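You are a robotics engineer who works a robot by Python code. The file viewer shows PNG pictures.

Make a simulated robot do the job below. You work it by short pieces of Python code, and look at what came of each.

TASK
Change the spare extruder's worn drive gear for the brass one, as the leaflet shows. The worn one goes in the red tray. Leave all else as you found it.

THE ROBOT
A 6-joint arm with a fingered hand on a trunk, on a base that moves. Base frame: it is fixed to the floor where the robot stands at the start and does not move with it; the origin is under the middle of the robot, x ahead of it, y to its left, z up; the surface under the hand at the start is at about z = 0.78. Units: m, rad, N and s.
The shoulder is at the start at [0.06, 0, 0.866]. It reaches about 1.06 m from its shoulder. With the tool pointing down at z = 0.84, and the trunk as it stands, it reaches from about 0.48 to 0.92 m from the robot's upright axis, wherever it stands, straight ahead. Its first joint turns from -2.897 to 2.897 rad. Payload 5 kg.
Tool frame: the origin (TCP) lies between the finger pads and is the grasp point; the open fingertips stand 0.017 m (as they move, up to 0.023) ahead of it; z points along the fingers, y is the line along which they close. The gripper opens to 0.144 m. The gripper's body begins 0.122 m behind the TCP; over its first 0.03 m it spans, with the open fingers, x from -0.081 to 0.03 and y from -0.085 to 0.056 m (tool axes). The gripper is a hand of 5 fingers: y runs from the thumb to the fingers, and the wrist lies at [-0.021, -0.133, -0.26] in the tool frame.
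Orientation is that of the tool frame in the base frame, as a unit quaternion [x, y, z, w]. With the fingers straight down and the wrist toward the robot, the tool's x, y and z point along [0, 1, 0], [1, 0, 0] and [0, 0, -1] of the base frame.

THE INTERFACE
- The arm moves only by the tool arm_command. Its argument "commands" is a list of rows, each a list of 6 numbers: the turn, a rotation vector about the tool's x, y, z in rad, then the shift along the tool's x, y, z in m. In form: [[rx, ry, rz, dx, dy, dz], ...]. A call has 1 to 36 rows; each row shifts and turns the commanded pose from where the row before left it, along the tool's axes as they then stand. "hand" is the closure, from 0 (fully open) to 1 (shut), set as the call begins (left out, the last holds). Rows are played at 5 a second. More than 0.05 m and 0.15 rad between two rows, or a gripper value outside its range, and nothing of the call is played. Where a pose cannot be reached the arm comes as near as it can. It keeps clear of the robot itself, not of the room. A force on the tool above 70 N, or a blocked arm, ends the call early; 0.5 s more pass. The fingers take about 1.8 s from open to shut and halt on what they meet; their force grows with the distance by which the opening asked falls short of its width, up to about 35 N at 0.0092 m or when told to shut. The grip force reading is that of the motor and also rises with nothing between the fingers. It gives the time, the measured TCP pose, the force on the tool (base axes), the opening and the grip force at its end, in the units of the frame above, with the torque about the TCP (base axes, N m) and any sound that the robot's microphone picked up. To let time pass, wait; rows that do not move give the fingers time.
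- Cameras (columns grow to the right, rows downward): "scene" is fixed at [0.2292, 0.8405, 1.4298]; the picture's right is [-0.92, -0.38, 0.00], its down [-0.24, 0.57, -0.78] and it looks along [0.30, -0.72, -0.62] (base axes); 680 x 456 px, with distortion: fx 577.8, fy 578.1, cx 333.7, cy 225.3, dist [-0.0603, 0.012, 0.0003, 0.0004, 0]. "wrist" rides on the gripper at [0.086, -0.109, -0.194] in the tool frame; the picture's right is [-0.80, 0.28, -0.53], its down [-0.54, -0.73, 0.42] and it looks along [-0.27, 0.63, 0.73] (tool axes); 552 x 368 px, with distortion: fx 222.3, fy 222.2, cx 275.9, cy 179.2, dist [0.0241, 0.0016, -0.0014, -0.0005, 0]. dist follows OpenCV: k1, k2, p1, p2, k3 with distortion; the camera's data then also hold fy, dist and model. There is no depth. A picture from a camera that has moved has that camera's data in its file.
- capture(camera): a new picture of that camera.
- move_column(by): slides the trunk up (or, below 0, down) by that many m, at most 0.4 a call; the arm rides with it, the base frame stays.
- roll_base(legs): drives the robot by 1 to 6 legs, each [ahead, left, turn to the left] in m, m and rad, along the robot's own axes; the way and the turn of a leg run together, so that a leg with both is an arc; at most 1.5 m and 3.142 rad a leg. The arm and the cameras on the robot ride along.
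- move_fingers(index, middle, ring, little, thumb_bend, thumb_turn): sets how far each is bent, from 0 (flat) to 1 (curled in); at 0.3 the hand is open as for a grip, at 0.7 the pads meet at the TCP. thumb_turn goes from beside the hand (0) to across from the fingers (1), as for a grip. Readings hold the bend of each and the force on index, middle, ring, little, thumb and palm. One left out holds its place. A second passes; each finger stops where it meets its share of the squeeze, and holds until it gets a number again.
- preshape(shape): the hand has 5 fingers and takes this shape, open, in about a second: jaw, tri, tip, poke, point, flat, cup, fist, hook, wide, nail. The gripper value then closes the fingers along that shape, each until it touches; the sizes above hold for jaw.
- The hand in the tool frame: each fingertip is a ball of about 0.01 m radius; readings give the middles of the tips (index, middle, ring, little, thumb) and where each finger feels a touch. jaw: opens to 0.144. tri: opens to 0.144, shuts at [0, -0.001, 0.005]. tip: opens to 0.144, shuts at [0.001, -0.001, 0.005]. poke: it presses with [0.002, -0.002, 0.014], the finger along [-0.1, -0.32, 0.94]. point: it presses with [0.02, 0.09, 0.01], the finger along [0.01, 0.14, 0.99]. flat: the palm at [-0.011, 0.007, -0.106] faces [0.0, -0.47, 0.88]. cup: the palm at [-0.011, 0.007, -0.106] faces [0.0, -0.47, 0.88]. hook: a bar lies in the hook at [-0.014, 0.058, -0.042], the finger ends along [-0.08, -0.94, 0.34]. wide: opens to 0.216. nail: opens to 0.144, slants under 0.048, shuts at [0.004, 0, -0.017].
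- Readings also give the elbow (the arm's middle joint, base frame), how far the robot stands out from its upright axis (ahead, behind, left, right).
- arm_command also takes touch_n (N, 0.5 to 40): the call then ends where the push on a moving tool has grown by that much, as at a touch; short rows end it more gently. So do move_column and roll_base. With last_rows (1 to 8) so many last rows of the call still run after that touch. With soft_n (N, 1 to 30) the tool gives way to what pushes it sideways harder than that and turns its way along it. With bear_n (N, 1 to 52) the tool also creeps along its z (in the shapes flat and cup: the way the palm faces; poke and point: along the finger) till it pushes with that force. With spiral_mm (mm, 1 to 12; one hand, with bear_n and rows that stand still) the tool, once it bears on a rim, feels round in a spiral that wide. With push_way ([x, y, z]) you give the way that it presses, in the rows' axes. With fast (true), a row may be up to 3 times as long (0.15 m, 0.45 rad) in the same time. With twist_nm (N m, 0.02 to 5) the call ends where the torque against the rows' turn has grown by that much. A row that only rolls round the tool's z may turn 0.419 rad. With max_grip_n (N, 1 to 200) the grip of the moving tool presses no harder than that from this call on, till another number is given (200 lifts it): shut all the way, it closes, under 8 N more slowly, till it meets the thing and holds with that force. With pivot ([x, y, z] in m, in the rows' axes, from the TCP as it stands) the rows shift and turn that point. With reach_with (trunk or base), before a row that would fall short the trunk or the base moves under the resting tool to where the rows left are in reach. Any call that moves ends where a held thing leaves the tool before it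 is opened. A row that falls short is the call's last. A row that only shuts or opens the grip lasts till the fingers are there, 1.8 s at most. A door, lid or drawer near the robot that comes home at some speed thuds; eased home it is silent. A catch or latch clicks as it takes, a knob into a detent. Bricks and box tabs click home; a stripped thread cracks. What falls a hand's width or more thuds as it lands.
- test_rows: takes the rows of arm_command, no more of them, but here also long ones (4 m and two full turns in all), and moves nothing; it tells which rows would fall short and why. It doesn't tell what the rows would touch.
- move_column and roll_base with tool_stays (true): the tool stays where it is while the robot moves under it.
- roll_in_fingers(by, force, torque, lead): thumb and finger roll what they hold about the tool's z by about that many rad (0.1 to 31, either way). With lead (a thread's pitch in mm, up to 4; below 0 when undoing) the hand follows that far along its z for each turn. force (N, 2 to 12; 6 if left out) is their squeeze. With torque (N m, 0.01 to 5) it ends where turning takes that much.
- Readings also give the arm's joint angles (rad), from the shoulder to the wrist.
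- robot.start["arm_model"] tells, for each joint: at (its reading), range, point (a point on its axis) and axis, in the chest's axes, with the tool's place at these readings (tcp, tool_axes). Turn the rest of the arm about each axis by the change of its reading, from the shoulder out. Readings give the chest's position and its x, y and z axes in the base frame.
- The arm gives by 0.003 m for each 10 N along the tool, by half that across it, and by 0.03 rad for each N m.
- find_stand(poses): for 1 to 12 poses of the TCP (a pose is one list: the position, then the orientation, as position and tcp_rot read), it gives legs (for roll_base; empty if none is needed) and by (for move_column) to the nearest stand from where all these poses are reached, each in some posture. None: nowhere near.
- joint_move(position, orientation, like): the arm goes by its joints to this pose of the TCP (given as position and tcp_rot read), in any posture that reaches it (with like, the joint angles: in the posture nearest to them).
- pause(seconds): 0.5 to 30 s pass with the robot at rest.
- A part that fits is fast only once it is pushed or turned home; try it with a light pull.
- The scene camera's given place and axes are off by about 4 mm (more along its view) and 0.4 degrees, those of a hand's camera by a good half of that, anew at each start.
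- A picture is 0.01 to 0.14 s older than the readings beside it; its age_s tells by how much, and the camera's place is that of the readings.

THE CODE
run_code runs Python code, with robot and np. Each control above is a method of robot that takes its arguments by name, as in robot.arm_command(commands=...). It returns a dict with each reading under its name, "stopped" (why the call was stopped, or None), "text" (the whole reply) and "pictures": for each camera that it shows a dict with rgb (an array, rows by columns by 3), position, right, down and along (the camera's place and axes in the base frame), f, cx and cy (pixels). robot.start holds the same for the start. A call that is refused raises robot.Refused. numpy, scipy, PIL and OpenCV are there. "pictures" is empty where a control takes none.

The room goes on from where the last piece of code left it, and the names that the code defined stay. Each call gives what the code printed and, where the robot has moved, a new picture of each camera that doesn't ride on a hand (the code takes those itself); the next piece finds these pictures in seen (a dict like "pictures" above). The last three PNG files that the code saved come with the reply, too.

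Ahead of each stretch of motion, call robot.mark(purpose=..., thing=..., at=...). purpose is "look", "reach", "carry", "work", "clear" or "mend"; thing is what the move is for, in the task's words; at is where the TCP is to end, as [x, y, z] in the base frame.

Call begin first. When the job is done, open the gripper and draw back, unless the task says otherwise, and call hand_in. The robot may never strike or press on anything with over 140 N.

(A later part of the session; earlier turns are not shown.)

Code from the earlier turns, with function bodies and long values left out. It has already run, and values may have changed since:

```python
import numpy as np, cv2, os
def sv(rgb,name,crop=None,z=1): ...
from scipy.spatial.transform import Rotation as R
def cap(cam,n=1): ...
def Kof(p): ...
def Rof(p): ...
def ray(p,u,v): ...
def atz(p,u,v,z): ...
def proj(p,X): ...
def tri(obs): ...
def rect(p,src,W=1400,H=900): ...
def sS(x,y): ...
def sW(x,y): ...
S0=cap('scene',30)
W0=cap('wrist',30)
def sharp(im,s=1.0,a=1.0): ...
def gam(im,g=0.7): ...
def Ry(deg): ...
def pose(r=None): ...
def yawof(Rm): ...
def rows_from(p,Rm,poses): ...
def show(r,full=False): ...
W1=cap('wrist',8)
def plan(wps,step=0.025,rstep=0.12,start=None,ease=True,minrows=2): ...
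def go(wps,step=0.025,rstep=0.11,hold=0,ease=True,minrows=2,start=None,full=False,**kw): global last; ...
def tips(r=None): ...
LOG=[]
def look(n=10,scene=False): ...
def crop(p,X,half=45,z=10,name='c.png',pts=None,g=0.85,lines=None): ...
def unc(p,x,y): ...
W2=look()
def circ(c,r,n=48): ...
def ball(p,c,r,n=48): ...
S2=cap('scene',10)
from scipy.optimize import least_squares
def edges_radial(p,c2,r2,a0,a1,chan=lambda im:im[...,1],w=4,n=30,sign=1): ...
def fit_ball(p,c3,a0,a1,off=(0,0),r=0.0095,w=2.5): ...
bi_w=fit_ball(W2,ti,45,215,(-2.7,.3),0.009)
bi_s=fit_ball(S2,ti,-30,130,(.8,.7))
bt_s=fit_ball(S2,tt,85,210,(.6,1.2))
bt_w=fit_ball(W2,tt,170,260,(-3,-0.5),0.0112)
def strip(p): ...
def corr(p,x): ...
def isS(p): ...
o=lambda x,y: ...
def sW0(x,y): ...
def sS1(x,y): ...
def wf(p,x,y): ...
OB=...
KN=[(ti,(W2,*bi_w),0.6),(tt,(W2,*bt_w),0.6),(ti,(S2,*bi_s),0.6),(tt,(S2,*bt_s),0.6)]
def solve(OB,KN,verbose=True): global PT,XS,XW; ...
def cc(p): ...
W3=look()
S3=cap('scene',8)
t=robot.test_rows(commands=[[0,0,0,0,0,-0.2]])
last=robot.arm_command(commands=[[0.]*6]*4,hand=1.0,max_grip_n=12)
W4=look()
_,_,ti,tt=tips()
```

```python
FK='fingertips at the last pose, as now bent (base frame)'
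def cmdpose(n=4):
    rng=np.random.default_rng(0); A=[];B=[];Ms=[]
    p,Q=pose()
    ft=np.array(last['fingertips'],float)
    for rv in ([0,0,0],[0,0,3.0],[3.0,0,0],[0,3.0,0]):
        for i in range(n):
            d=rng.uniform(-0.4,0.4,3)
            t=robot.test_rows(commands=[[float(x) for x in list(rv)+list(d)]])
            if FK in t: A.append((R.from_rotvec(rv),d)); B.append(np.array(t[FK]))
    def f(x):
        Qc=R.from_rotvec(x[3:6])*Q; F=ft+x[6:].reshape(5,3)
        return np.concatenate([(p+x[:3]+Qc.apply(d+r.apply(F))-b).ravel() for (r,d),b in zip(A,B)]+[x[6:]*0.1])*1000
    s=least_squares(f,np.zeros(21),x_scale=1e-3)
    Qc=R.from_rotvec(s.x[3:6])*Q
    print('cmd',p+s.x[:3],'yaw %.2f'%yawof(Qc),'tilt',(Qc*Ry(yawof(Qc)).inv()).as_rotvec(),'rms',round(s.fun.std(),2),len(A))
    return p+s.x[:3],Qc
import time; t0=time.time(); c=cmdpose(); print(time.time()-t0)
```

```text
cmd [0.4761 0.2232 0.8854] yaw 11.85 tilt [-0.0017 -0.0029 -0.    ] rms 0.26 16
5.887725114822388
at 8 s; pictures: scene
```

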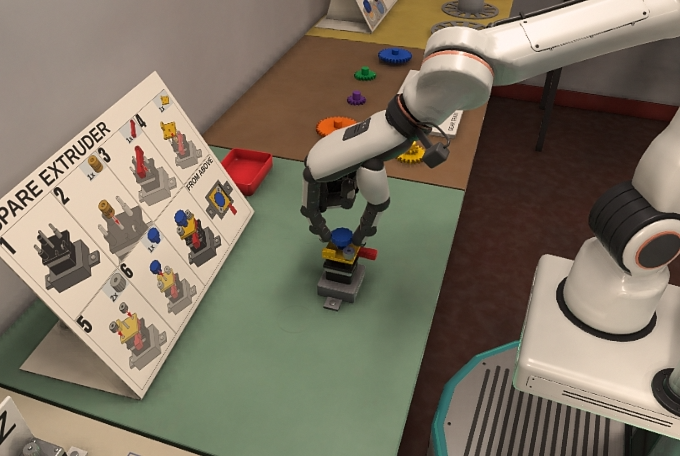

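```python
C_knob=c
def up(c,dz): return (c[0]+[0,0,dz],c[1])
robot.mark(purpose='work',thing='blue knob',at=(c[0]+[0,0,0.028]).tolist())
go([up(c,0.028)],step=0.005,start=c,touch_n=14,full=True)
W5=look(); _,_,ti,tt=tips()
crop(cc(W5),[0.4755,0.2222,0.88],50,10,'c.png')
S5=cap('scene',8); crop(cc(S5),[0.4755,0.2222,0.89],45,10,'s.png',g=0.6);
```

```text
t 9.6 p [0.4755 0.2229 0.913 ] yaw 12.1 tilt [-0.005 -0.006 -0.   ] F [0.2, -0.4, 1.1] T [-0.03, 0.02, -0.02] w 0.0285 ff 12.3 [10.2, 0.0, 0.1, 0.0, 10.0, 0.0] stop: None
time_s: 9.6
position: [0.4755, 0.2229, 0.913]
tcp_rot: [0.629, 0.778, 0.0, 0.004]
contact_force: [0.2, -0.4, 1.1]
torque: [-0.03, 0.02, -0.02]
width: 0.0285
finger_force: 12.3
shape: tip
bend: [0.61, 1.0, 1.0, 1.0, 0.62, 1.0]
finger forces: [10.2, 0.0, 0.1, 0.0, 10.0, 0.0]
fingertips: [[0.0006, 0.0248, 0.0056], [-0.0111, -0.0039, -0.0834], [-0.0359, -0.0061, -0.0928], [-0.0531, -0.0085, -0.1011], [0.0002, -0.0245, 0.004]]
touch: [[0.0003, 0.0173, 0.0062], -, -, -, [-0.0011, -0.0159, 0.0043]]
joint angles: [-0.543, -0.319, 0.0, 2.086, -0.527, 0.901, 0.239]
elbow: [-0.0032, -0.0377, 1.2135]
joints allow a turn about the tool's z of: [2.269, -2.269]
trunk travel left (down, up): [-0.275, 0.315]
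robot x, y, heading: [-0.0011, 0.0001, 0.002]
stands out: [0.54, 0.319, 0.319, 0.319]
chest position: [-0.0001, 0.0012, 0.8656]
chest axes: [[1.0, 0.0, -0.0002], [0.0, 1.0, -0.0007], [0.0002, 0.0007, 1.0]]
heard: pop
at 10 s; pictures: scene, c.png, s.png
```

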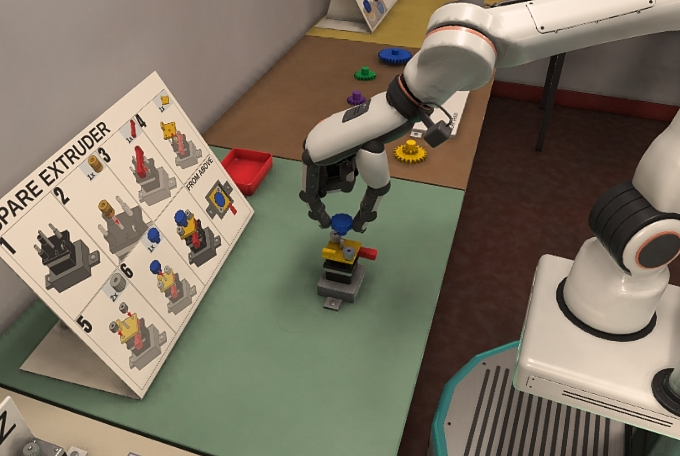

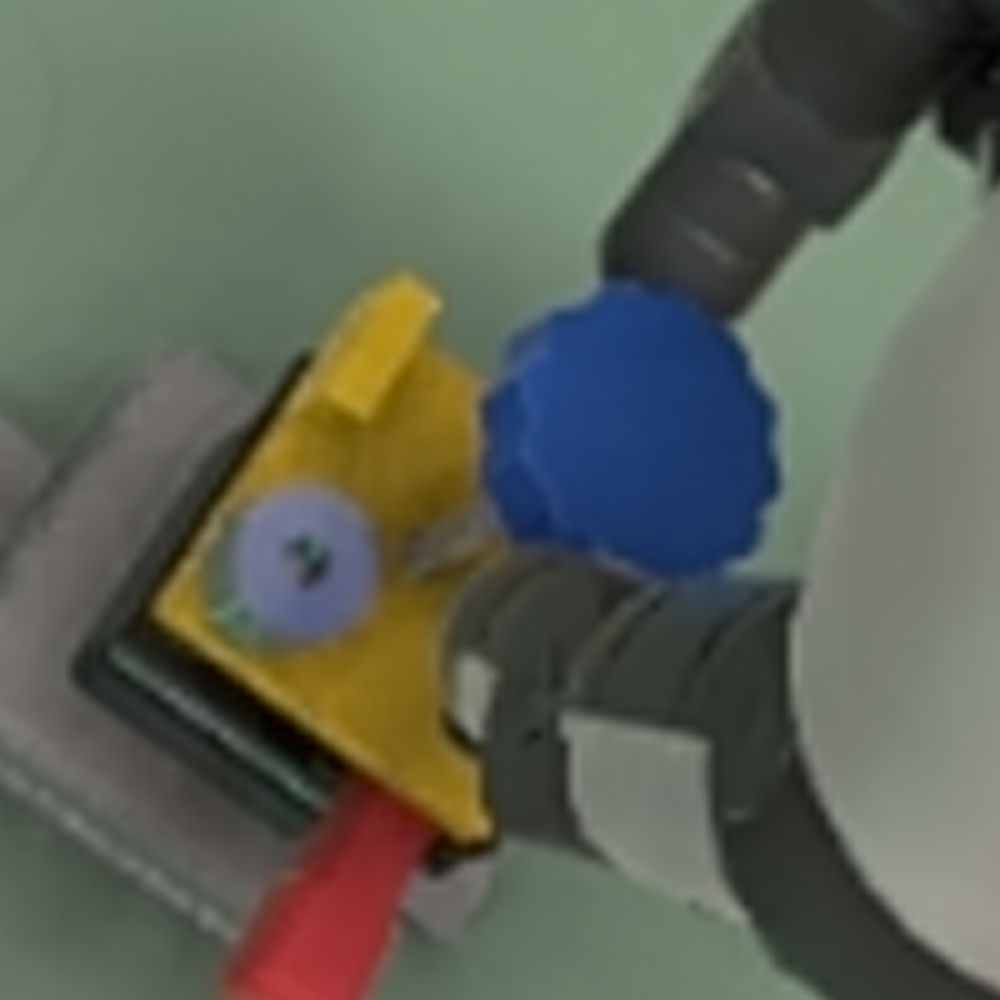

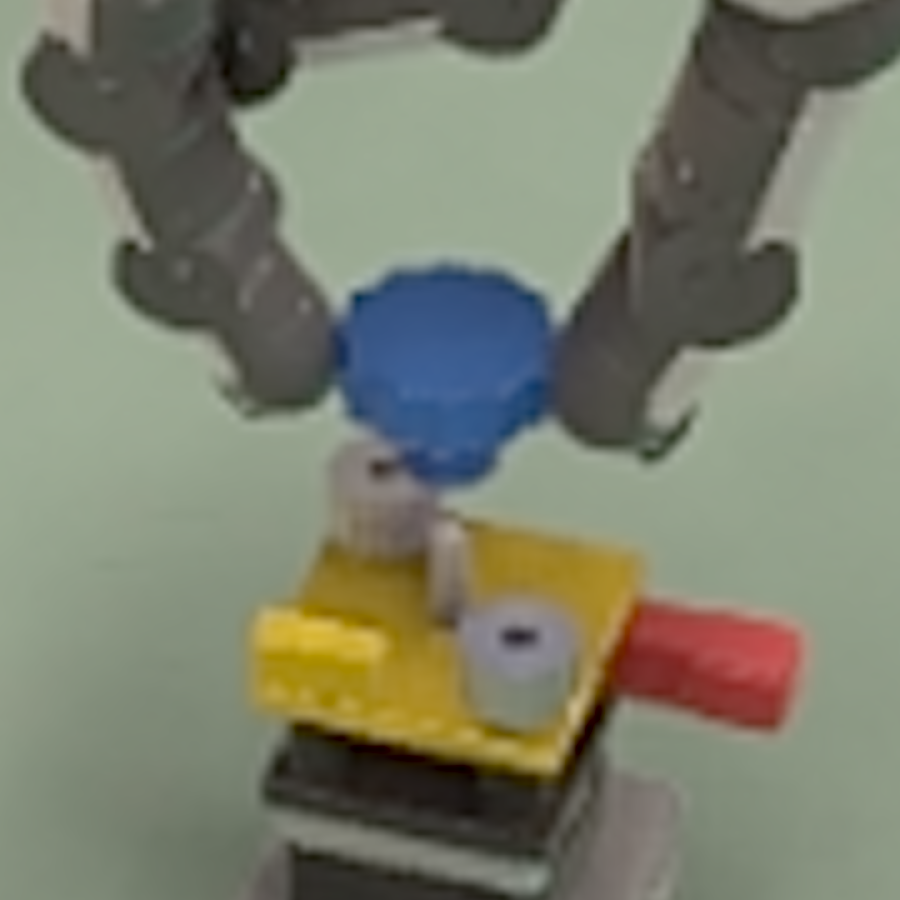

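```python
def at(c,xyz,dyaw=0): return (np.array(xyz,float),R.from_euler('z',dyaw,degrees=True)*c[1])
c=cmdpose()
robot.mark(purpose='carry',thing='blue knob',at=[0.54,0.37,0.802])
go([at(c,[0.49,0.26,0.92]),at(c,[0.53,0.35,0.88]),at(c,[0.54,0.37,0.812])],step=0.025,start=c)
c=cmdpose()
go([up(c,-0.016)],step=0.0012,ease=False,start=c,touch_n=2.5,full=True)
W6=look(); _,_,ti,tt=tips()
crop(cc(W6),pose()[0],50,10,'c.png')
S6=cap('scene',8); crop(cc(S6),pose()[0],45,10,'s.png',g=0.6); sv(W6['rgb'],'w.png',z=2)
```

```text
cmd [0.4761 0.2232 0.9134] yaw 11.84 tilt [-0.0018 -0.0028 -0.    ] rms 0.26 16
t 12.4 p [0.5402 0.3699 0.8113] yaw 12.1 tilt [-0.005 -0.006 -0.   ] F [0.2, -0.8, 0.0] T [0.0, 0.0, -0.02] w 0.029 ff 12.7 [10.6, 0.0, 0.0, 0.0, 10.6, 0.0] stop: None
cmd [0.5398 0.3699 0.812 ] yaw 11.85 tilt [-0.0015 -0.0028 -0.    ] rms 0.28 16
t 14.9 p [0.5401 0.3693 0.8024] yaw 12.1 tilt [-0.005 -0.006 -0.   ] F [0.1, 0.6, 0.1] T [-0.01, -0.02, -0.02] w 0.029 ff 12.3 [11.1, 0.0, 0.0, 0.0, 10.9, 0.0] stop: stopped in row 10: the force on the tool changed by as much as was asked; the commanded pose now lies on the row's line, as far along as the tool got
time_s: 14.9
position: [0.5401, 0.3693, 0.8024]
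tcp_rot: [0.629, 0.778, 0.0, 0.004]
contact_force: [0.1, 0.6, 0.1]
torque: [-0.01, -0.02, -0.02]
width: 0.029
finger_force: 12.3
shape: tip
bend: [0.61, 1.0, 1.0, 1.0, 0.62, 1.0]
finger forces: [11.1, 0.0, 0.0, 0.0, 10.9, 0.0]
fingertips: [[0.0006, 0.0248, 0.0056], [-0.0123, -0.0031, -0.0827], [-0.0359, -0.0061, -0.0928], [-0.0531, -0.0085, -0.1011], [-0.0004, -0.0252, 0.0039]]
touch: [[0.0012, 0.0173, 0.0048], -, -, -, [-0.0013, -0.0163, 0.0042]]
joint angles: [-0.737, 0.148, 0.0, 1.881, -0.747, 0.705, 0.73]
elbow: [0.1283, 0.0623, 1.2091]
joints allow a turn about the tool's z of: [2.094, -0.349]
trunk travel left (down, up): [-0.275, 0.315]
robot x, y, heading: [-0.0011, 0.0001, 0.002]
stands out: [0.605, 0.319, 0.447, 0.319]
chest position: [0.0003, 0.0016, 0.8655]
chest axes: [[1.0, 0.0, -0.0006], [0.0, 1.0, -0.0013], [0.0006, 0.0013, 1.0]]
stopped in row 10: the force on the tool changed by as much as was asked; the commanded pose now lies on the row's line, as far along as the tool got
at 15 s; pictures: scene, c.png, s.png, w.png
```

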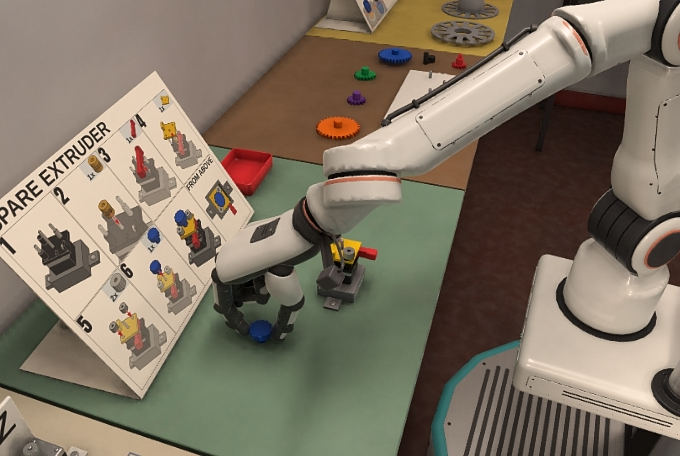

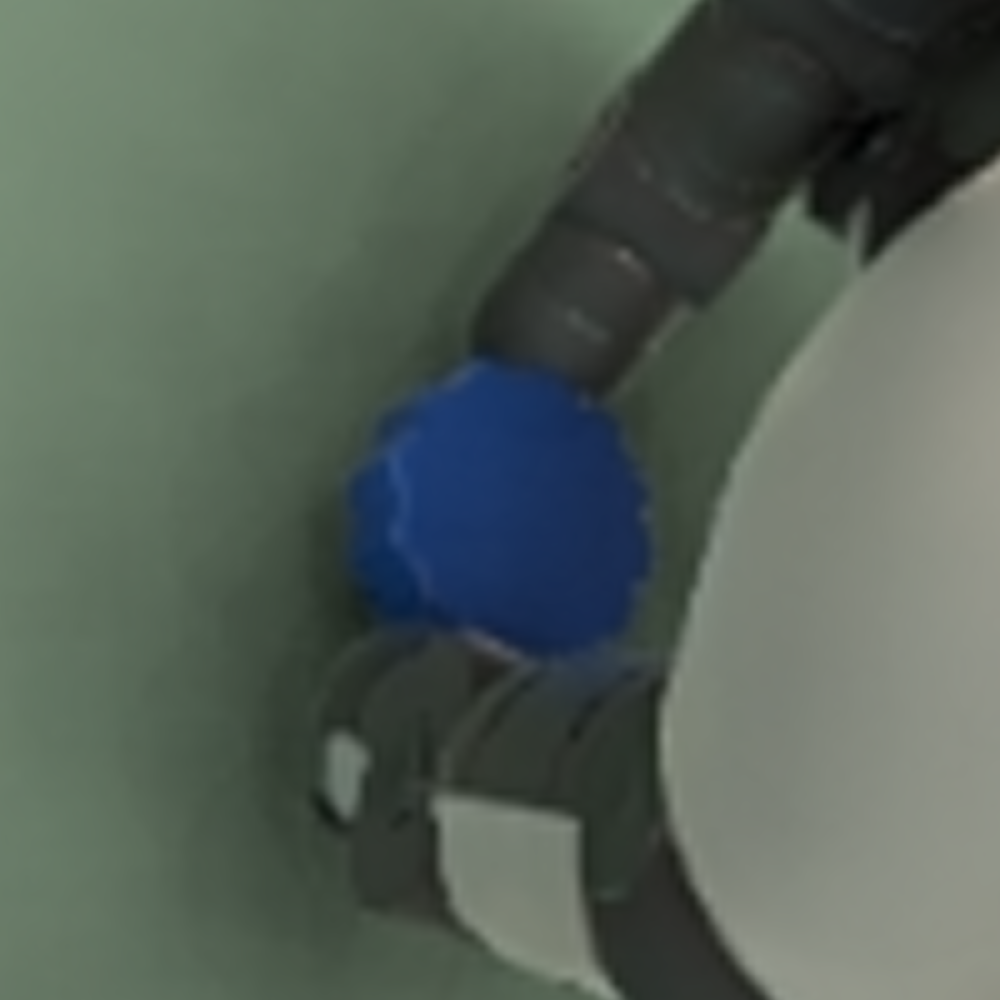

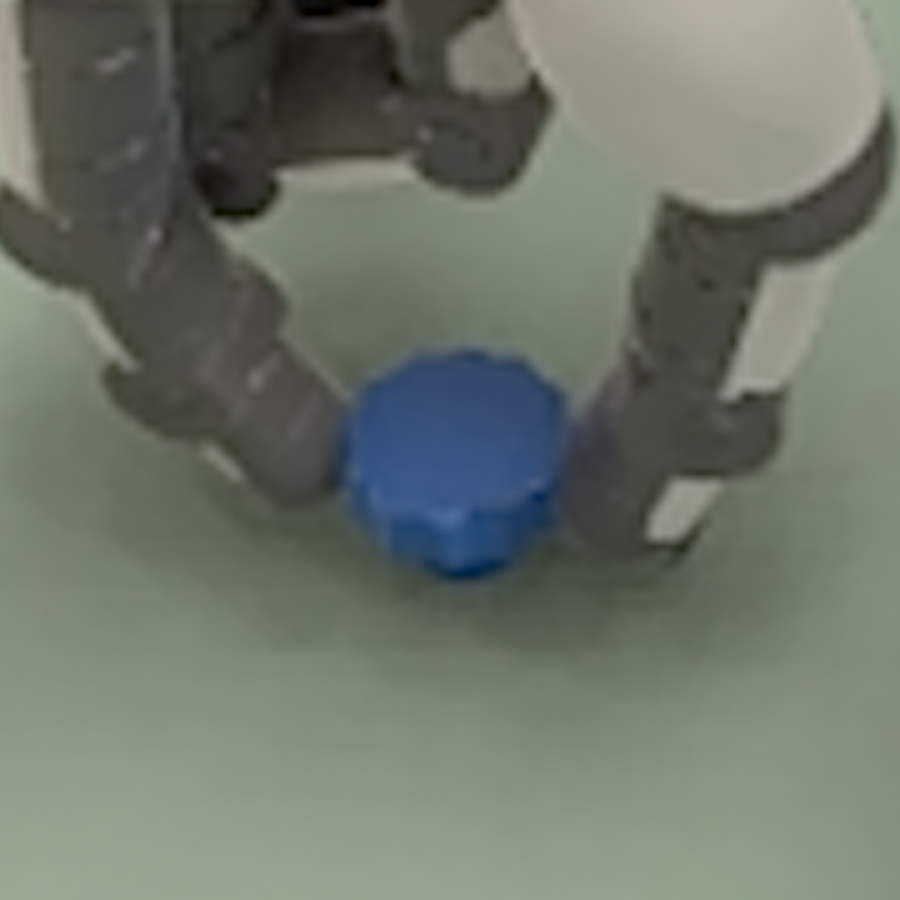

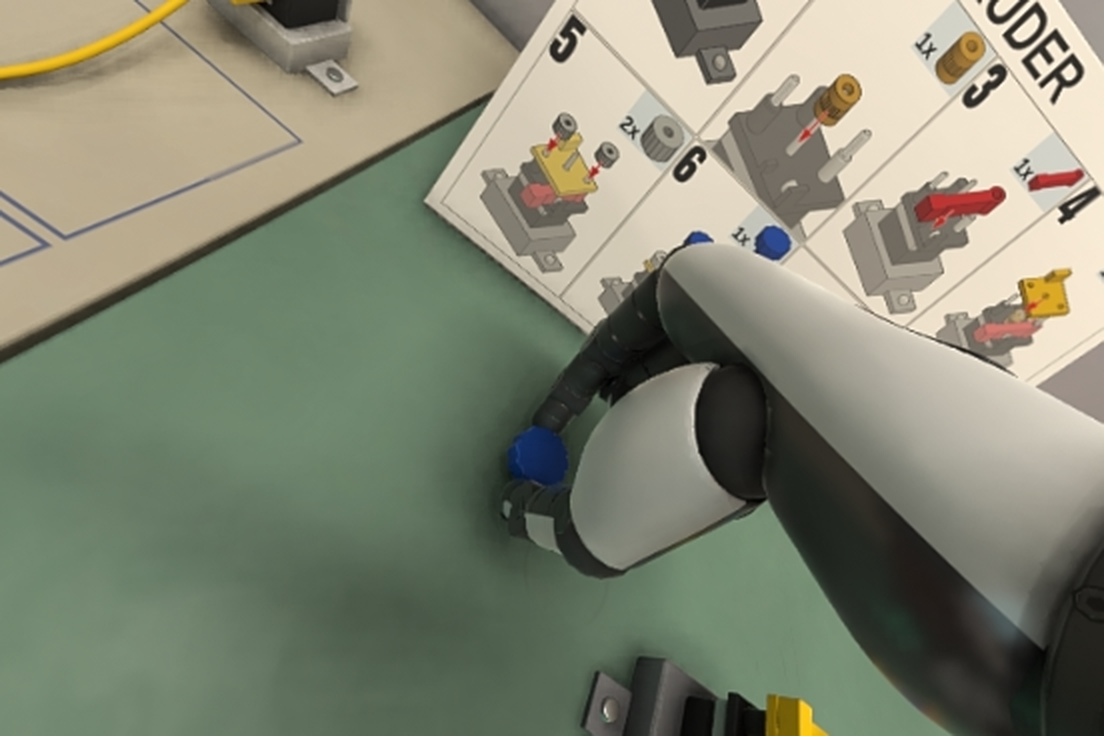

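```python
P_knob=last; c=cmdpose(); CP_knob=c
wps=[at(c,[0.54,0.37,0.83]),([0.51,0.32,0.90],30),([0.4595,0.2368,0.915],70)]
print(robot.test_rows(commands=plan(wps,start=c))['text'])
robot.mark(purpose='clear',thing='blue knob',at=[0.54,0.37,0.83])
last=robot.arm_command(commands=[[0.]*6]*2,hand=0.7); show(last)
W7=look(6)
robot.mark(purpose='reach',thing='near thumb nut',at=[0.4595,0.2368,0.876])
go(wps,start=c,full=True)
W8=look(); _,_,ti,tt=tips()
crop(cc(W8),[0.475,0.222,0.865],50,12,'c.png',pts=[PT['nut'],ti,tt])
S8=cap('scene',10); S8['r']=last; crop(cc(S8),[0.475,0.222,0.87],50,10,'s.png',g=0.6,pts=[PT['nut'],ti,tt]); sv(W8['rgb'],'w.png',z=2)
```

```text
cmd [0.5399 0.3699 0.8036] yaw 11.85 tilt [-0.0018 -0.003  -0.    ] rms 0.25 16
every row is in reach
fingertips at the last pose, as now bent (base frame): [[0.467, 0.261, 0.909], [0.47, 0.23, 0.998], [0.492, 0.219, 1.008], [0.507, 0.211, 1.016], [0.451, 0.213, 0.911]]
t 16.6 p [0.5402 0.3692 0.8023] yaw 12.1 tilt [-0.005 -0.006 -0.   ] F [0.0, 0.0, 0.2] T [0.03, 0.02, 0.02] w 0.0434 ff 0.0 [0.0, 0.0, 0.0, 0.0, 0.0, 0.0] stop: None
t 20.1 p [0.459  0.2379 0.9136] yaw 69.6 tilt [-0.002  0.     0.   ] F [0.0, 0.0, 0.1] T [0.04, 0.0, -0.02] w 0.0434 ff 0.1 [0.0, 0.0, 0.1, 0.0, 0.0, 0.0] stop: None
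time_s: 20.1
position: [0.459, 0.2379, 0.9136]
tcp_rot: [0.177, 0.984, -0.001, 0.0]
contact_force: [0.0, 0.0, 0.1]
torque: [0.04, 0.0, -0.02]
width: 0.0434
finger_force: 0.1
shape: tip
bend: [0.57, 0.93, 0.95, 0.96, 0.58, 1.0]
finger forces: [0.0, 0.0, 0.1, 0.0, 0.0, 0.0]
fingertips: [[0.0016, 0.0319, 0.0063], [-0.0115, -0.0056, -0.0671], [-0.0345, -0.0102, -0.0779], [-0.051, -0.0122, -0.0882], [0.0002, -0.0325, 0.0041]]
joint angles: [-0.271, -0.175, 0.0, 1.951, 0.265, 1.22, -1.508]
elbow: [0.0404, -0.0048, 1.2206]
joints allow a turn about the tool's z of: [3.316, -1.222]
trunk travel left (down, up): [-0.275, 0.315]
robot x, y, heading: [-0.0011, 0.0001, 0.002]
stands out: [0.553, 0.319, 0.319, 0.319]
chest position: [0.0001, 0.0012, 0.8656]
chest axes: [[1.0, 0.0, -0.0004], [0.0, 1.0, -0.0008], [0.0004, 0.0008, 1.0]]
at 20 s; pictures: scene, c.png, s.png, w.png
```

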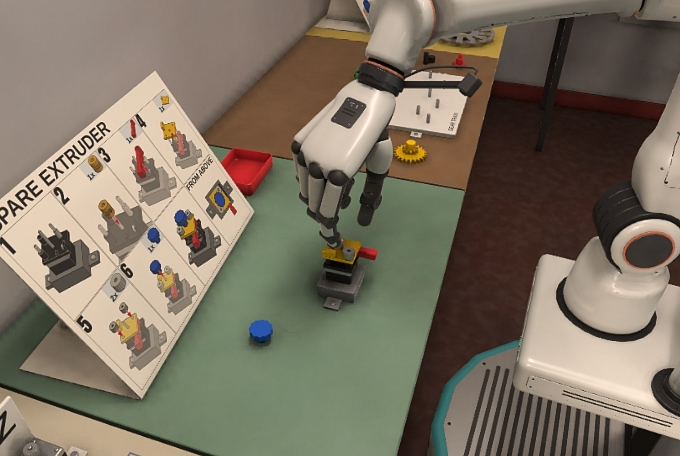

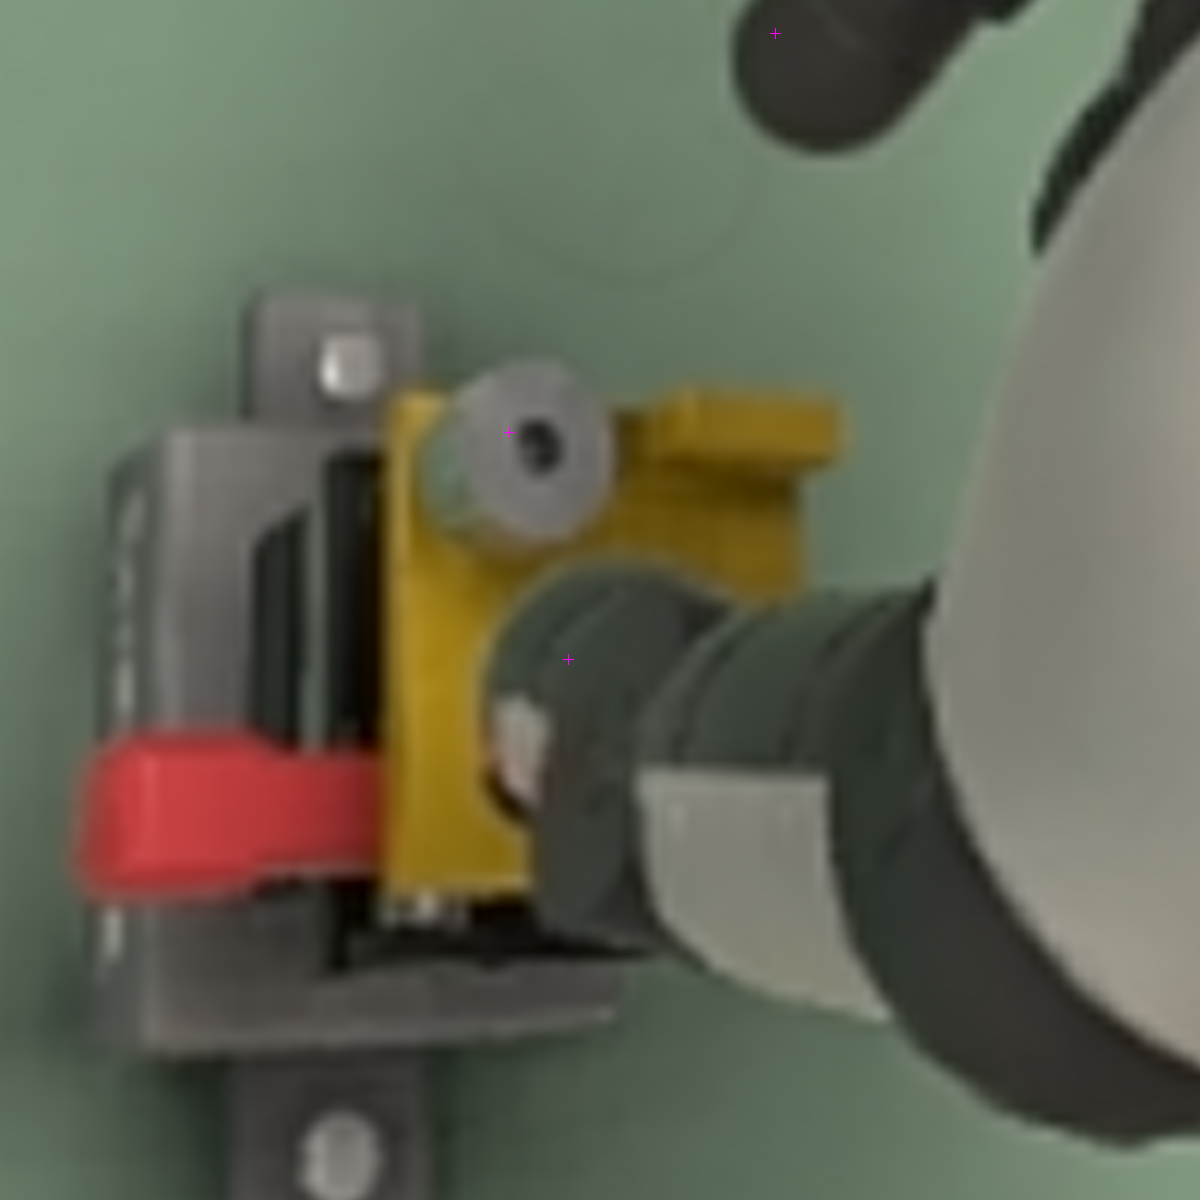

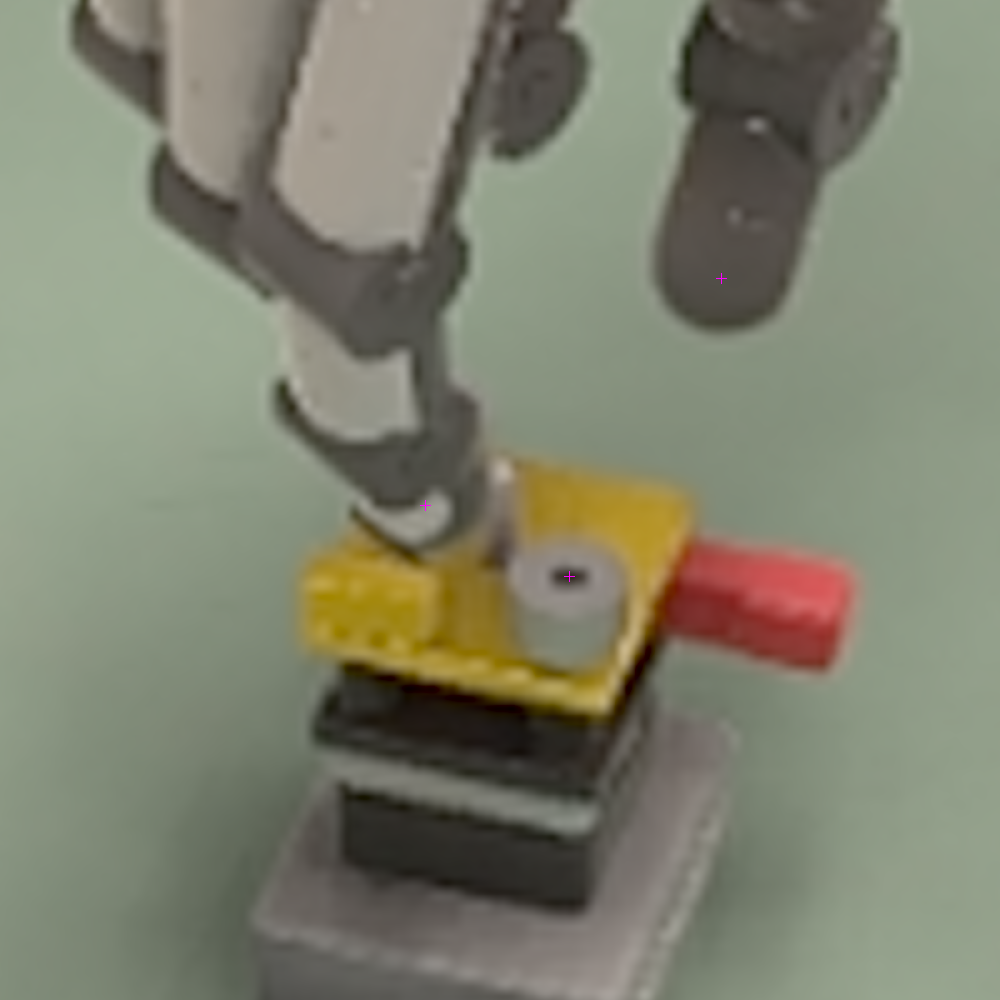

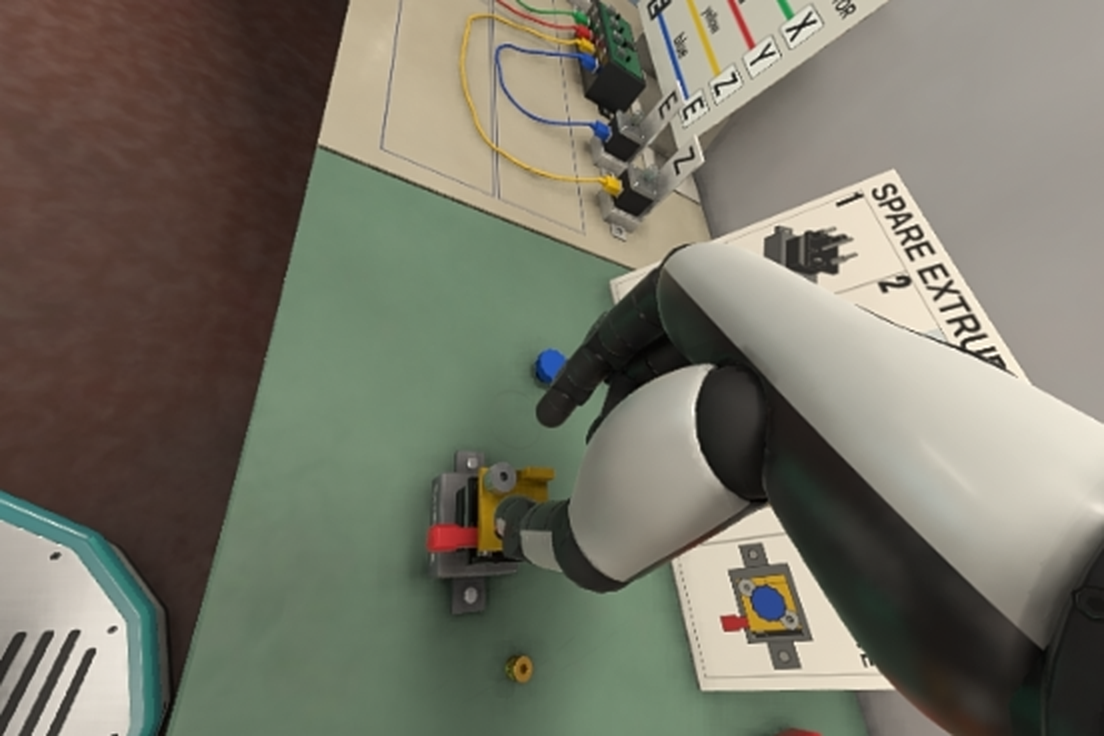

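```python
for w in LOG:
    p,Q=pose(w['r']); 
    rel=Q.inv().apply(w['position']-p); Rr=Q.inv()*R.from_matrix(Rof(w))
    print(rel,Rr.as_rotvec(),np.array(w['r']['fingertips'])[[0,4]].ravel(), w['r']['tcp_rot'])
print(last['tcp_rot'],type(last['tcp_rot'][0]))
```

```text
[ 0.088 -0.109 -0.195] [-0.6114  0.8018  2.4829] [ 0.0001  0.0394  0.0059  0.0006 -0.0401  0.0042] [0.628, 0.778, 0.0, -0.003]
[ 0.0863 -0.1076 -0.1952] [-0.6088  0.8003  2.485 ] [ 0.0006  0.0328  0.0051 -0.0003 -0.0341  0.0038] [0.629, 0.778, 0.0, 0.004]
[ 0.086  -0.1079 -0.1951] [-0.6083  0.8015  2.4828] [ 0.0006  0.0248  0.0056  0.0009 -0.0258  0.0034] [0.63, 0.777, 0.0, 0.004]
[ 0.0865 -0.1087 -0.1942] [-0.6083  0.8018  2.484 ] [ 0.0006  0.0248  0.0056  0.0002 -0.0245  0.004 ] [0.629, 0.778, 0.0, 0.004]
[ 0.0861 -0.1086 -0.1955] [-0.6087  0.8008  2.4847] [ 0.0006  0.0248  0.0056 -0.0004 -0.0252  0.0039] [0.629, 0.778, 0.0, 0.004]
[ 0.0861 -0.1086 -0.1955] [-0.6087  0.8007  2.4846] [ 0.0016  0.0319  0.0063 -0.0009 -0.0329  0.0038] [0.629, 0.778, 0.0, 0.004]
[ 0.0834 -0.1093 -0.1956] [-0.6123  0.8016  2.4804] [ 0.0016  0.0319  0.0063  0.0002 -0.0325  0.0041] [0.177, 0.984, -0.001, 0.0]
[0.177, 0.984, -0.001, 0.0] <class 'float'>
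at 20 s; pictures: none, as the robot has not moved
```

```python
for i in range(3):
    r=robot.capture(camera='wrist'); p=r['pictures']['wrist']; print(p['position'],p['along'],p['age_s'])
print(r['text'],r['taken'])
c=cmdpose(); print(c[1].inv().apply(W8['position']-c[0]),(c[1].inv()*R.from_matrix(Rof(W8))).as_rotvec())
print(C_knob[1].inv().apply(W4['position']-C_knob[0]),(C_knob[1].inv()*R.from_matrix(Rof(W4))).as_rotvec())
print(CP_knob[1].inv().apply(W6['position']-CP_knob[0]),(CP_knob[1].inv()*R.from_matrix(Rof(W6))).as_rotvec())
AM=robot.start['arm_model']
def fk(r):
    q=np.array(r['joint angles'])-AM['at']; p=np.array(AM['tcp']); Rm=R.from_matrix(np.array(AM['tool_axes']).T)
    for i in range(6,-1,-1):
        a=np.array(AM['axis'][i]); 
        if np.linalg.norm(a)<.5: continue
        d=R.from_rotvec(a/np.linalg.norm(a)*q[i]); p=d.apply(p-AM['point'][i])+AM['point'][i]; Rm=d*Rm
    C=R.from_matrix(np.array(r['chest axes']).T); return C.apply(p)+r['chest position'],C*Rm
for w in LOG:
    p,Q=fk(w['r']); print(p-w['r']['position'],(Q*pose(w['r'])[1].inv()).as_rotvec(),Q.inv().apply(w['position']-p),(Q.inv()*R.from_matrix(Rof(w))).as_rotvec())
sv(np.hstack([W7['rgb'][180:240,250:310],W8['rgb'][180:240,250:310]]),'c.png',z=10)
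```

```text
[0.3428 0.1649 1.1094] [ 0.469   0.4937 -0.7323] 0.118
[0.3428 0.1649 1.1094] [ 0.469   0.4937 -0.7323] 0.118
[0.3428 0.1649 1.1094] [ 0.469   0.4937 -0.7323] 0.118
taken 
cmd [0.4593 0.2367 0.915 ] yaw 69.97 tilt [ 0.0001 -0.0001 -0.    ] rms 0.27 16
[ 0.0849 -0.1074 -0.1945] [-0.6154  0.7981  2.4866]
[ 0.0864 -0.1095 -0.1935] [-0.6132  0.8035  2.4789]
[ 0.0858 -0.1093 -0.1937] [-0.6118  0.803   2.4784]
[-0.0008  0.0005  0.0007] [ 0.0011 -0.0006 -0.0003] [ 0.0875 -0.1082 -0.1943] [-0.6121  0.8005  2.4823]
[-0.0007 -0.0002  0.0016] [0.0047 0.0013 0.0003] [ 0.0873 -0.107  -0.1931] [-0.6149  0.7988  2.4828]
[-0.0005 -0.0004  0.001 ] [0.0039 0.0007 0.0024] [ 0.0873 -0.107  -0.1937] [-0.6143  0.7996  2.4829]
[-0.0008 -0.0005 -0.0002] [ 0.0033  0.0012 -0.    ] [ 0.0875 -0.1079 -0.194 ] [-0.6127  0.8011  2.4821]
[-0.0002  0.0001  0.0013] [ 0.0041  0.0009 -0.0001] [ 0.0867 -0.1085 -0.1939] [-0.6136  0.7993  2.4825]
[-0.0003  0.0002  0.0014] [ 0.0041  0.001  -0.0001] [ 0.0866 -0.1084 -0.1937] [-0.6137  0.7993  2.4824]
[-0.0003 -0.0018  0.0017] [ 0.0014 -0.0007  0.0019] [ 0.0839 -0.107  -0.1941] [-0.6125  0.7995  2.4827]
at 20 s; pictures: scene, c.png
```

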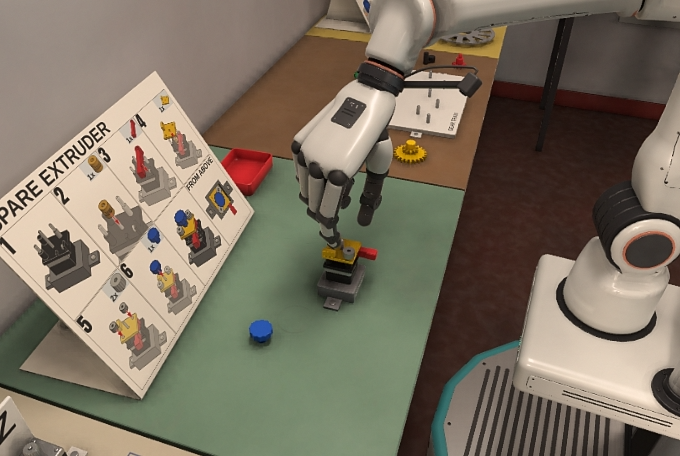

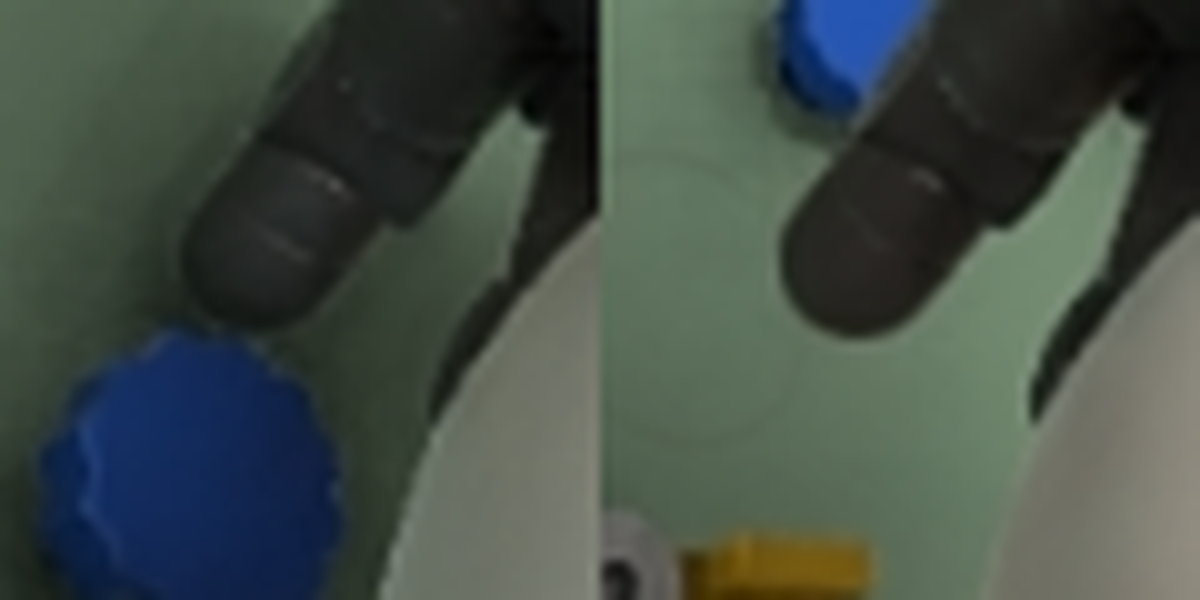

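```python
def ck(p,X,half,z,x,y):
    u,v=proj(cc(p),X)[0]; x0,y0=int(round(u))-half,int(round(v))-half
    return (p,x0+(x-(z-1)/2)/z,y0+(y-(z-1)/2)/z)
a3=lambda x,y:ck(W3,[0.4755,0.2222,0.87],50,10,x,y)
a5=lambda x,y:ck(W5,[0.4755,0.2222,0.88],50,10,x,y)
a8=lambda x,y:ck(W8,[0.475,0.222,0.865],50,12,x,y)
OB['nut']+=[a3(342,525),a5(308,560),a8(538,447)]
OB['covNL']+=[a3(170,586),a5(151,613),a8(390,395)]
OB['covNR']+=[a5(494,846),a8(387,898)]
OB['screw']+=[a8(352,363),(W6,609.5/2-.25,710/2-.25)]
OB['baseNL']+=[a8(165,428)]
OB['lfL']+=[(W6,425/2-.25,202/2-.25),(W8,610/2-.25,280/2-.25)]
XS0,XW0=XS.copy(),XW.copy()
print('A'); solve(OB,[])
MNT=np.array([0.086,-0.109,-0.194]); MR=R.from_rotvec([-0.6115,0.8013,2.483])
def fromtcp(w):
    if isS(w) or 'r' not in w: return w
    p,Q=pose(w['r']); q=dict(w); q['position']=p+Q.apply(MNT); q['right'],q['down'],q['along']=(Q*MR).as_matrix().T; return q
print('B'); solve({k:[(fromtcp(p),u,v) for p,u,v in l] for k,l in OB.items()},[])
```

```text
A
XS [-0.0011  0.0014  0.0115 -0.0006 -0.0043  0.0026] XW [ 0.0009 -0.0042  0.0009 -0.0041 -0.0004 -0.0045]
knob [0.4784 0.2245 0.8826] sd [0.0007 0.0008 0.0028] [[0.0, -0.1], [0.2, -0.4], [-0.4, 0.2]]
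nut [0.4618 0.2386 0.8697] sd [0.0004 0.0004 0.0027] [[-0.2, -0.4], [0.3, -0.1], [-0.1, 0.1], [-0.3, 0.4], [-0.2, -0.6], [-0.0, 0.1]]
screw [0.4745 0.2703 0.7864] sd [0.0005 0.0005 0.0026] [[-0.0, 0.1], [0.2, 0.0], [0.1, -0.1], [-0.5, -0.2], [0.1, -0.1]]
covNL [0.4519 0.2464 0.8546] sd [0.0005 0.0004 0.0027] [[0.2, 0.7], [-0.0, 0.8], [0.1, -0.1], [0.3, 0.1], [0.2, -0.6], [0.0, -0.1]]
covNR [0.4563 0.1981 0.8554] sd [0.0006 0.0005 0.0028] [[0.6, 0.2], [1.0, 0.8], [-1.3, -0.7], [0.7, 0.2]]
baseNL [0.4457 0.2544 0.8017] sd [0.0005 0.0005 0.0028] [[-0.3, -0.1], [0.1, -0.5], [0.1, 0.5], [-0.3, -0.2]]
baseFL [0.5051 0.2587 0.8013] sd [0.0008 0.0007 0.003 ] [[-0.3, -0.2], [-0.2, 0.0], [-0.0, 0.2]]
earF [0.4861 0.28   0.7823] sd [0.0008 0.0008 0.003 ] [[-0.1, -0.1], [-0.8, -0.0], [0.3, 0.2]]
lfL [0.6373 0.5241 0.7841] sd [0.0014 0.001  0.0029] [[0.2, 0.1], [-0.3, 0.2], [0.8, -0.0], [-0.1, -0.4], [-0.1, 0.3]]
lfTR [0.8402 0.1355 1.044 ] sd [0.0027 0.002  0.0028] [[0.0, 0.0], [0.1, -0.1], [-0.1, 0.0]]
[]
B
XS [ 0.001   0.0032  0.0067  0.0007 -0.0029 -0.0009] XW [-0.0015 -0.0024 -0.0009 -0.007   0.0036 -0.0097]
knob [0.4759 0.2217 0.88  ] sd [0.0009 0.001  0.0028] [[0.0, -0.1], [0.9, -0.2], [-0.8, 0.1]]
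nut [0.4588 0.2364 0.8671] sd [0.0005 0.0005 0.0027] [[-0.1, -0.2], [0.6, 0.2], [-1.0, -0.1], [0.3, 0.2], [-0.7, -0.3], [0.2, 0.2]]
screw [0.4717 0.2675 0.7835] sd [0.0005 0.0005 0.0026] [[0.0, -0.2], [0.8, 0.1], [-0.4, -0.4], [-0.5, 0.1], [-0.0, -0.1]]
covNL [0.4488 0.2439 0.8522] sd [0.0005 0.0005 0.0028] [[0.3, 0.7], [0.5, 1.1], [-0.7, -0.2], [1.0, -0.1], [-0.1, -0.3], [0.2, 0.0]]
covNR [0.4532 0.1958 0.8534] sd [0.0007 0.0006 0.0028] [[0.6, 0.3], [1.3, 0.9], [-1.8, -0.6], [1.1, 0.2]]
baseNL [0.4427 0.2517 0.7989] sd [0.0005 0.0005 0.0028] [[-0.3, -0.2], [0.6, -0.4], [-0.7, 0.2], [-0.3, -0.0]]
baseFL [0.5028 0.2556 0.7976] sd [0.0009 0.0008 0.003 ] [[-0.3, -0.1], [0.4, 0.2], [-0.5, 0.0]]
earF [0.4838 0.2767 0.7779] sd [0.0007 0.0007 0.003 ] [[-0.2, -0.1], [-0.1, 0.1], [-0.1, 0.1]]
lfL [0.636  0.5236 0.7789] sd [0.0015 0.001  0.003 ] [[0.2, 0.1], [0.2, 0.1], [0.2, -0.9], [-0.1, -0.1], [-0.4, 0.3]]
lfTR [0.8411 0.1334 1.0426] sd [0.0029 0.0023 0.0029] [[-0.0, -0.0], [0.4, 0.2], [-0.3, -0.2]]
[]
at 20 s; pictures: none, as the robot has not moved
```

```python
def H(w):
    Q=R.from_matrix(Rof(w))*MR.inv(); return np.array(w['position'])-Q.apply(MNT),Q
def htips(w):
    p,Q=H(w); t=np.array(w['r']['fingertips']); return p+Q.apply(t[0]),p+Q.apply(t[4])
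XS,XW=XS0,XW0
KN=[]
for w in (W2,W3,W8):
    a,b=htips(w)
    KN.append((a,(w,*fit_ball(w,a,45,215,(-1.5,.8),0.009)),0.7))
    KN.append((b,(w,*fit_ball(w,b,170,260,(-1.5,0),0.011)),0.9))
for s_,w in ((S2,W2),(S3,W3)):
    a,b=htips(w)
    KN.append((a,(s_,*fit_ball(s_,a,-30,100,(1.3,.7))),0.7)); KN.append((b,(s_,*fit_ball(s_,b,130,220,(1.3,1.2))),0.7))
a,b=htips(W8); KN.append((b,(S8,*fit_ball(S8,b,0,200,(1,-.7))),0.6))
OB['covNL']=OB['covNL'][1:]; OB.pop('covNR')
solve(OB,KN)
for w in LOG: print(H(w)[0],H(w)[0]-w['r']['position'],(H(w)[1]*pose(w['r'])[1].inv()).as_rotvec())
```

```text
ball [-1.9783  1.7258] r 0.00930450399899278 rms 0.09773119652182309
ball [-1.3967  0.8762] r 0.010557759319470356 rms 0.16600719721624183
ball [-1.9695  1.7322] r 0.009303810858519388 rms 0.13125029682471076
ball [-2.9768  0.1662] r 0.00962302525672771 rms 0.4513525144626885
ball [-0.735   1.7173] r 0.009234762265304145 rms 0.0671721851934078
ball [715.7664 528.4191] r 0.20738464908300644 rms 0.26288133723380175
ball [1.6701 0.6447] r 0.009789623932433277 rms 0.1354990797461922
ball [1.8846 0.4121] r 0.011205248642985624 rms 0.08012526578575324
ball [2.5018 0.2989] r 0.0093452362414819 rms 0.2331995493454947
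ball [1.7043 0.6955] r 0.009804185407605791 rms 0.08372400496935477
ball [2.7126 0.709 ] r 0.010225210353998074 rms 0.19899862474284388
XS [ 0.0002 -0.0016  0.0082 -0.0014 -0.0048  0.001 ] XW [ 0.0014 -0.0034 -0.0007 -0.0017  0.0005 -0.004 ]
knob [0.4772 0.2245 0.8855] sd [0.0007 0.0008 0.0013] [[0.2, 0.0], [0.4, -0.2], [-0.3, 0.0]]
nut [0.4611 0.2381 0.8714] sd [0.0004 0.0004 0.0009] [[-0.3, 0.1], [0.5, 0.1], [0.1, 0.1], [-0.0, 0.3], [-0.0, -0.6], [-0.4, -0.3]]
screw [0.4738 0.2699 0.7879] sd [0.0005 0.0005 0.001 ] [[-0.1, 0.5], [0.2, 0.2], [0.1, -0.0], [-0.8, -0.4], [0.4, -0.1]]
covNL [0.452  0.2458 0.854 ] sd [0.0006 0.0004 0.0014] [[-0.1, 0.6], [0.0, -0.2], [0.1, -0.0], [0.1, -0.7], [-0.6, 0.1]]
baseNL [0.445  0.2539 0.8039] sd [0.0006 0.0006 0.0012] [[-0.5, 0.0], [0.3, -0.3], [0.2, 0.5], [-0.6, -0.6]]
baseFL [0.5041 0.2585 0.804 ] sd [0.0008 0.0007 0.0015] [[-0.2, -0.1], [-0.1, 0.2], [-0.0, 0.1]]
earF [0.4852 0.2797 0.7848] sd [0.0008 0.0008 0.0015] [[-0.2, -0.1], [-0.8, 0.1], [0.4, 0.1]]
lfL [0.637  0.524  0.7856] sd [0.0013 0.001  0.0015] [[0.1, 0.0], [-0.2, 0.2], [0.9, 0.0], [-0.1, -0.7], [-0.3, 0.3]]
lfTR [0.8415 0.1344 1.0458] sd [0.0026 0.0019 0.0015] [[0.0, 0.2], [0.3, -0.1], [-0.1, 0.0]]
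[[0.6, 0.7], [-0.5, 1.9], [0.5, 0.8], [1.1, 2.6], [-0.7, 0.8], [-717.6, -525.6], [0.8, -0.5], [1.1, -0.2], [-0.0, 0.0], [1.2, -0.3], [0.2, -0.5]]
[0.4719 0.2281 0.9261] [-0.0004  0.002   0.001 ] [ 0.0002 -0.0003  0.0001]
[0.4761 0.2237 0.8855] [0.0009 0.0008 0.0009] [ 0.0018  0.0018 -0.0007]
[0.4762 0.2235 0.8853] [0.001  0.0007 0.0009] [0.0017 0.0009 0.0014]
[0.4756 0.2239 0.9129] [ 0.0001  0.001  -0.0001] [0.0023 0.0009 0.0003]
[0.5402 0.3698 0.8036] [0.0001 0.0005 0.0012] [ 0.0019  0.0015 -0.0004]
[0.5403 0.3697 0.8035] [0.0001 0.0005 0.0012] [ 0.0019  0.0015 -0.0003]
[0.4615 0.2369 0.9154] [ 0.0025 -0.001   0.0018] [-0.     -0.0015  0.0019]
at 20 s; pictures: none, as the robot has not moved
```

```python
KN=[k for i,k in enumerate(KN) if i not in (3,5)]
solve(OB,KN,False); print(XS,XW,{k:PT[k] for k in ('knob','nut')})
E=np.array([0.4773,0.2239,0]); EY=3.8
def ex(x,y,z): return E+R.from_euler('z',EY,degrees=True).apply([x/1000,y/1000,0])+[0,0,z]
def rectl(x0,x1,y0,y1,z): return np.array([ex(x0,y0,z),ex(x1,y0,z),ex(x1,y1,z),ex(x0,y1,z),ex(x0,y0,z)])
zc=0.8595; zn=0.8715
def model():
    return [rectl(-23.5,23.5,-23.5,23.5,zc),rectl(4,23.5,17.5,23.5,zc+0.011),circ(ex(-15.5,15.5,zn),.008),circ(ex(-15.5,15.5,zc),.008),circ(ex(15.5,-15.5,zn),.008),circ(ex(15.5,-15.5,zc),.008),circ(ex(0,0,zc),.0025),circ(ex(0,0,zc+.018),.0025),rectl(-30,30,-38,32,0.804)]
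ims=[crop(cc(w),ex(0,0,0.86),h,700//(2*h),None,lines=model()) for w,h in ((W8,35),(W5,35),(W3,35),(S5,25))]
sv(np.vstack([np.hstack(ims[:2]),np.hstack(ims[2:])]),'c.png')
```

```text
[ 0.0002 -0.0015  0.0083 -0.0013 -0.0048  0.0011] [ 0.0015 -0.0034 -0.0007 -0.0015  0.0004 -0.0041] {'knob': array([0.4772, 0.2244, 0.8855]), 'nut': array([0.4611, 0.238 , 0.8714])}
at 20 s; pictures: c.png
```

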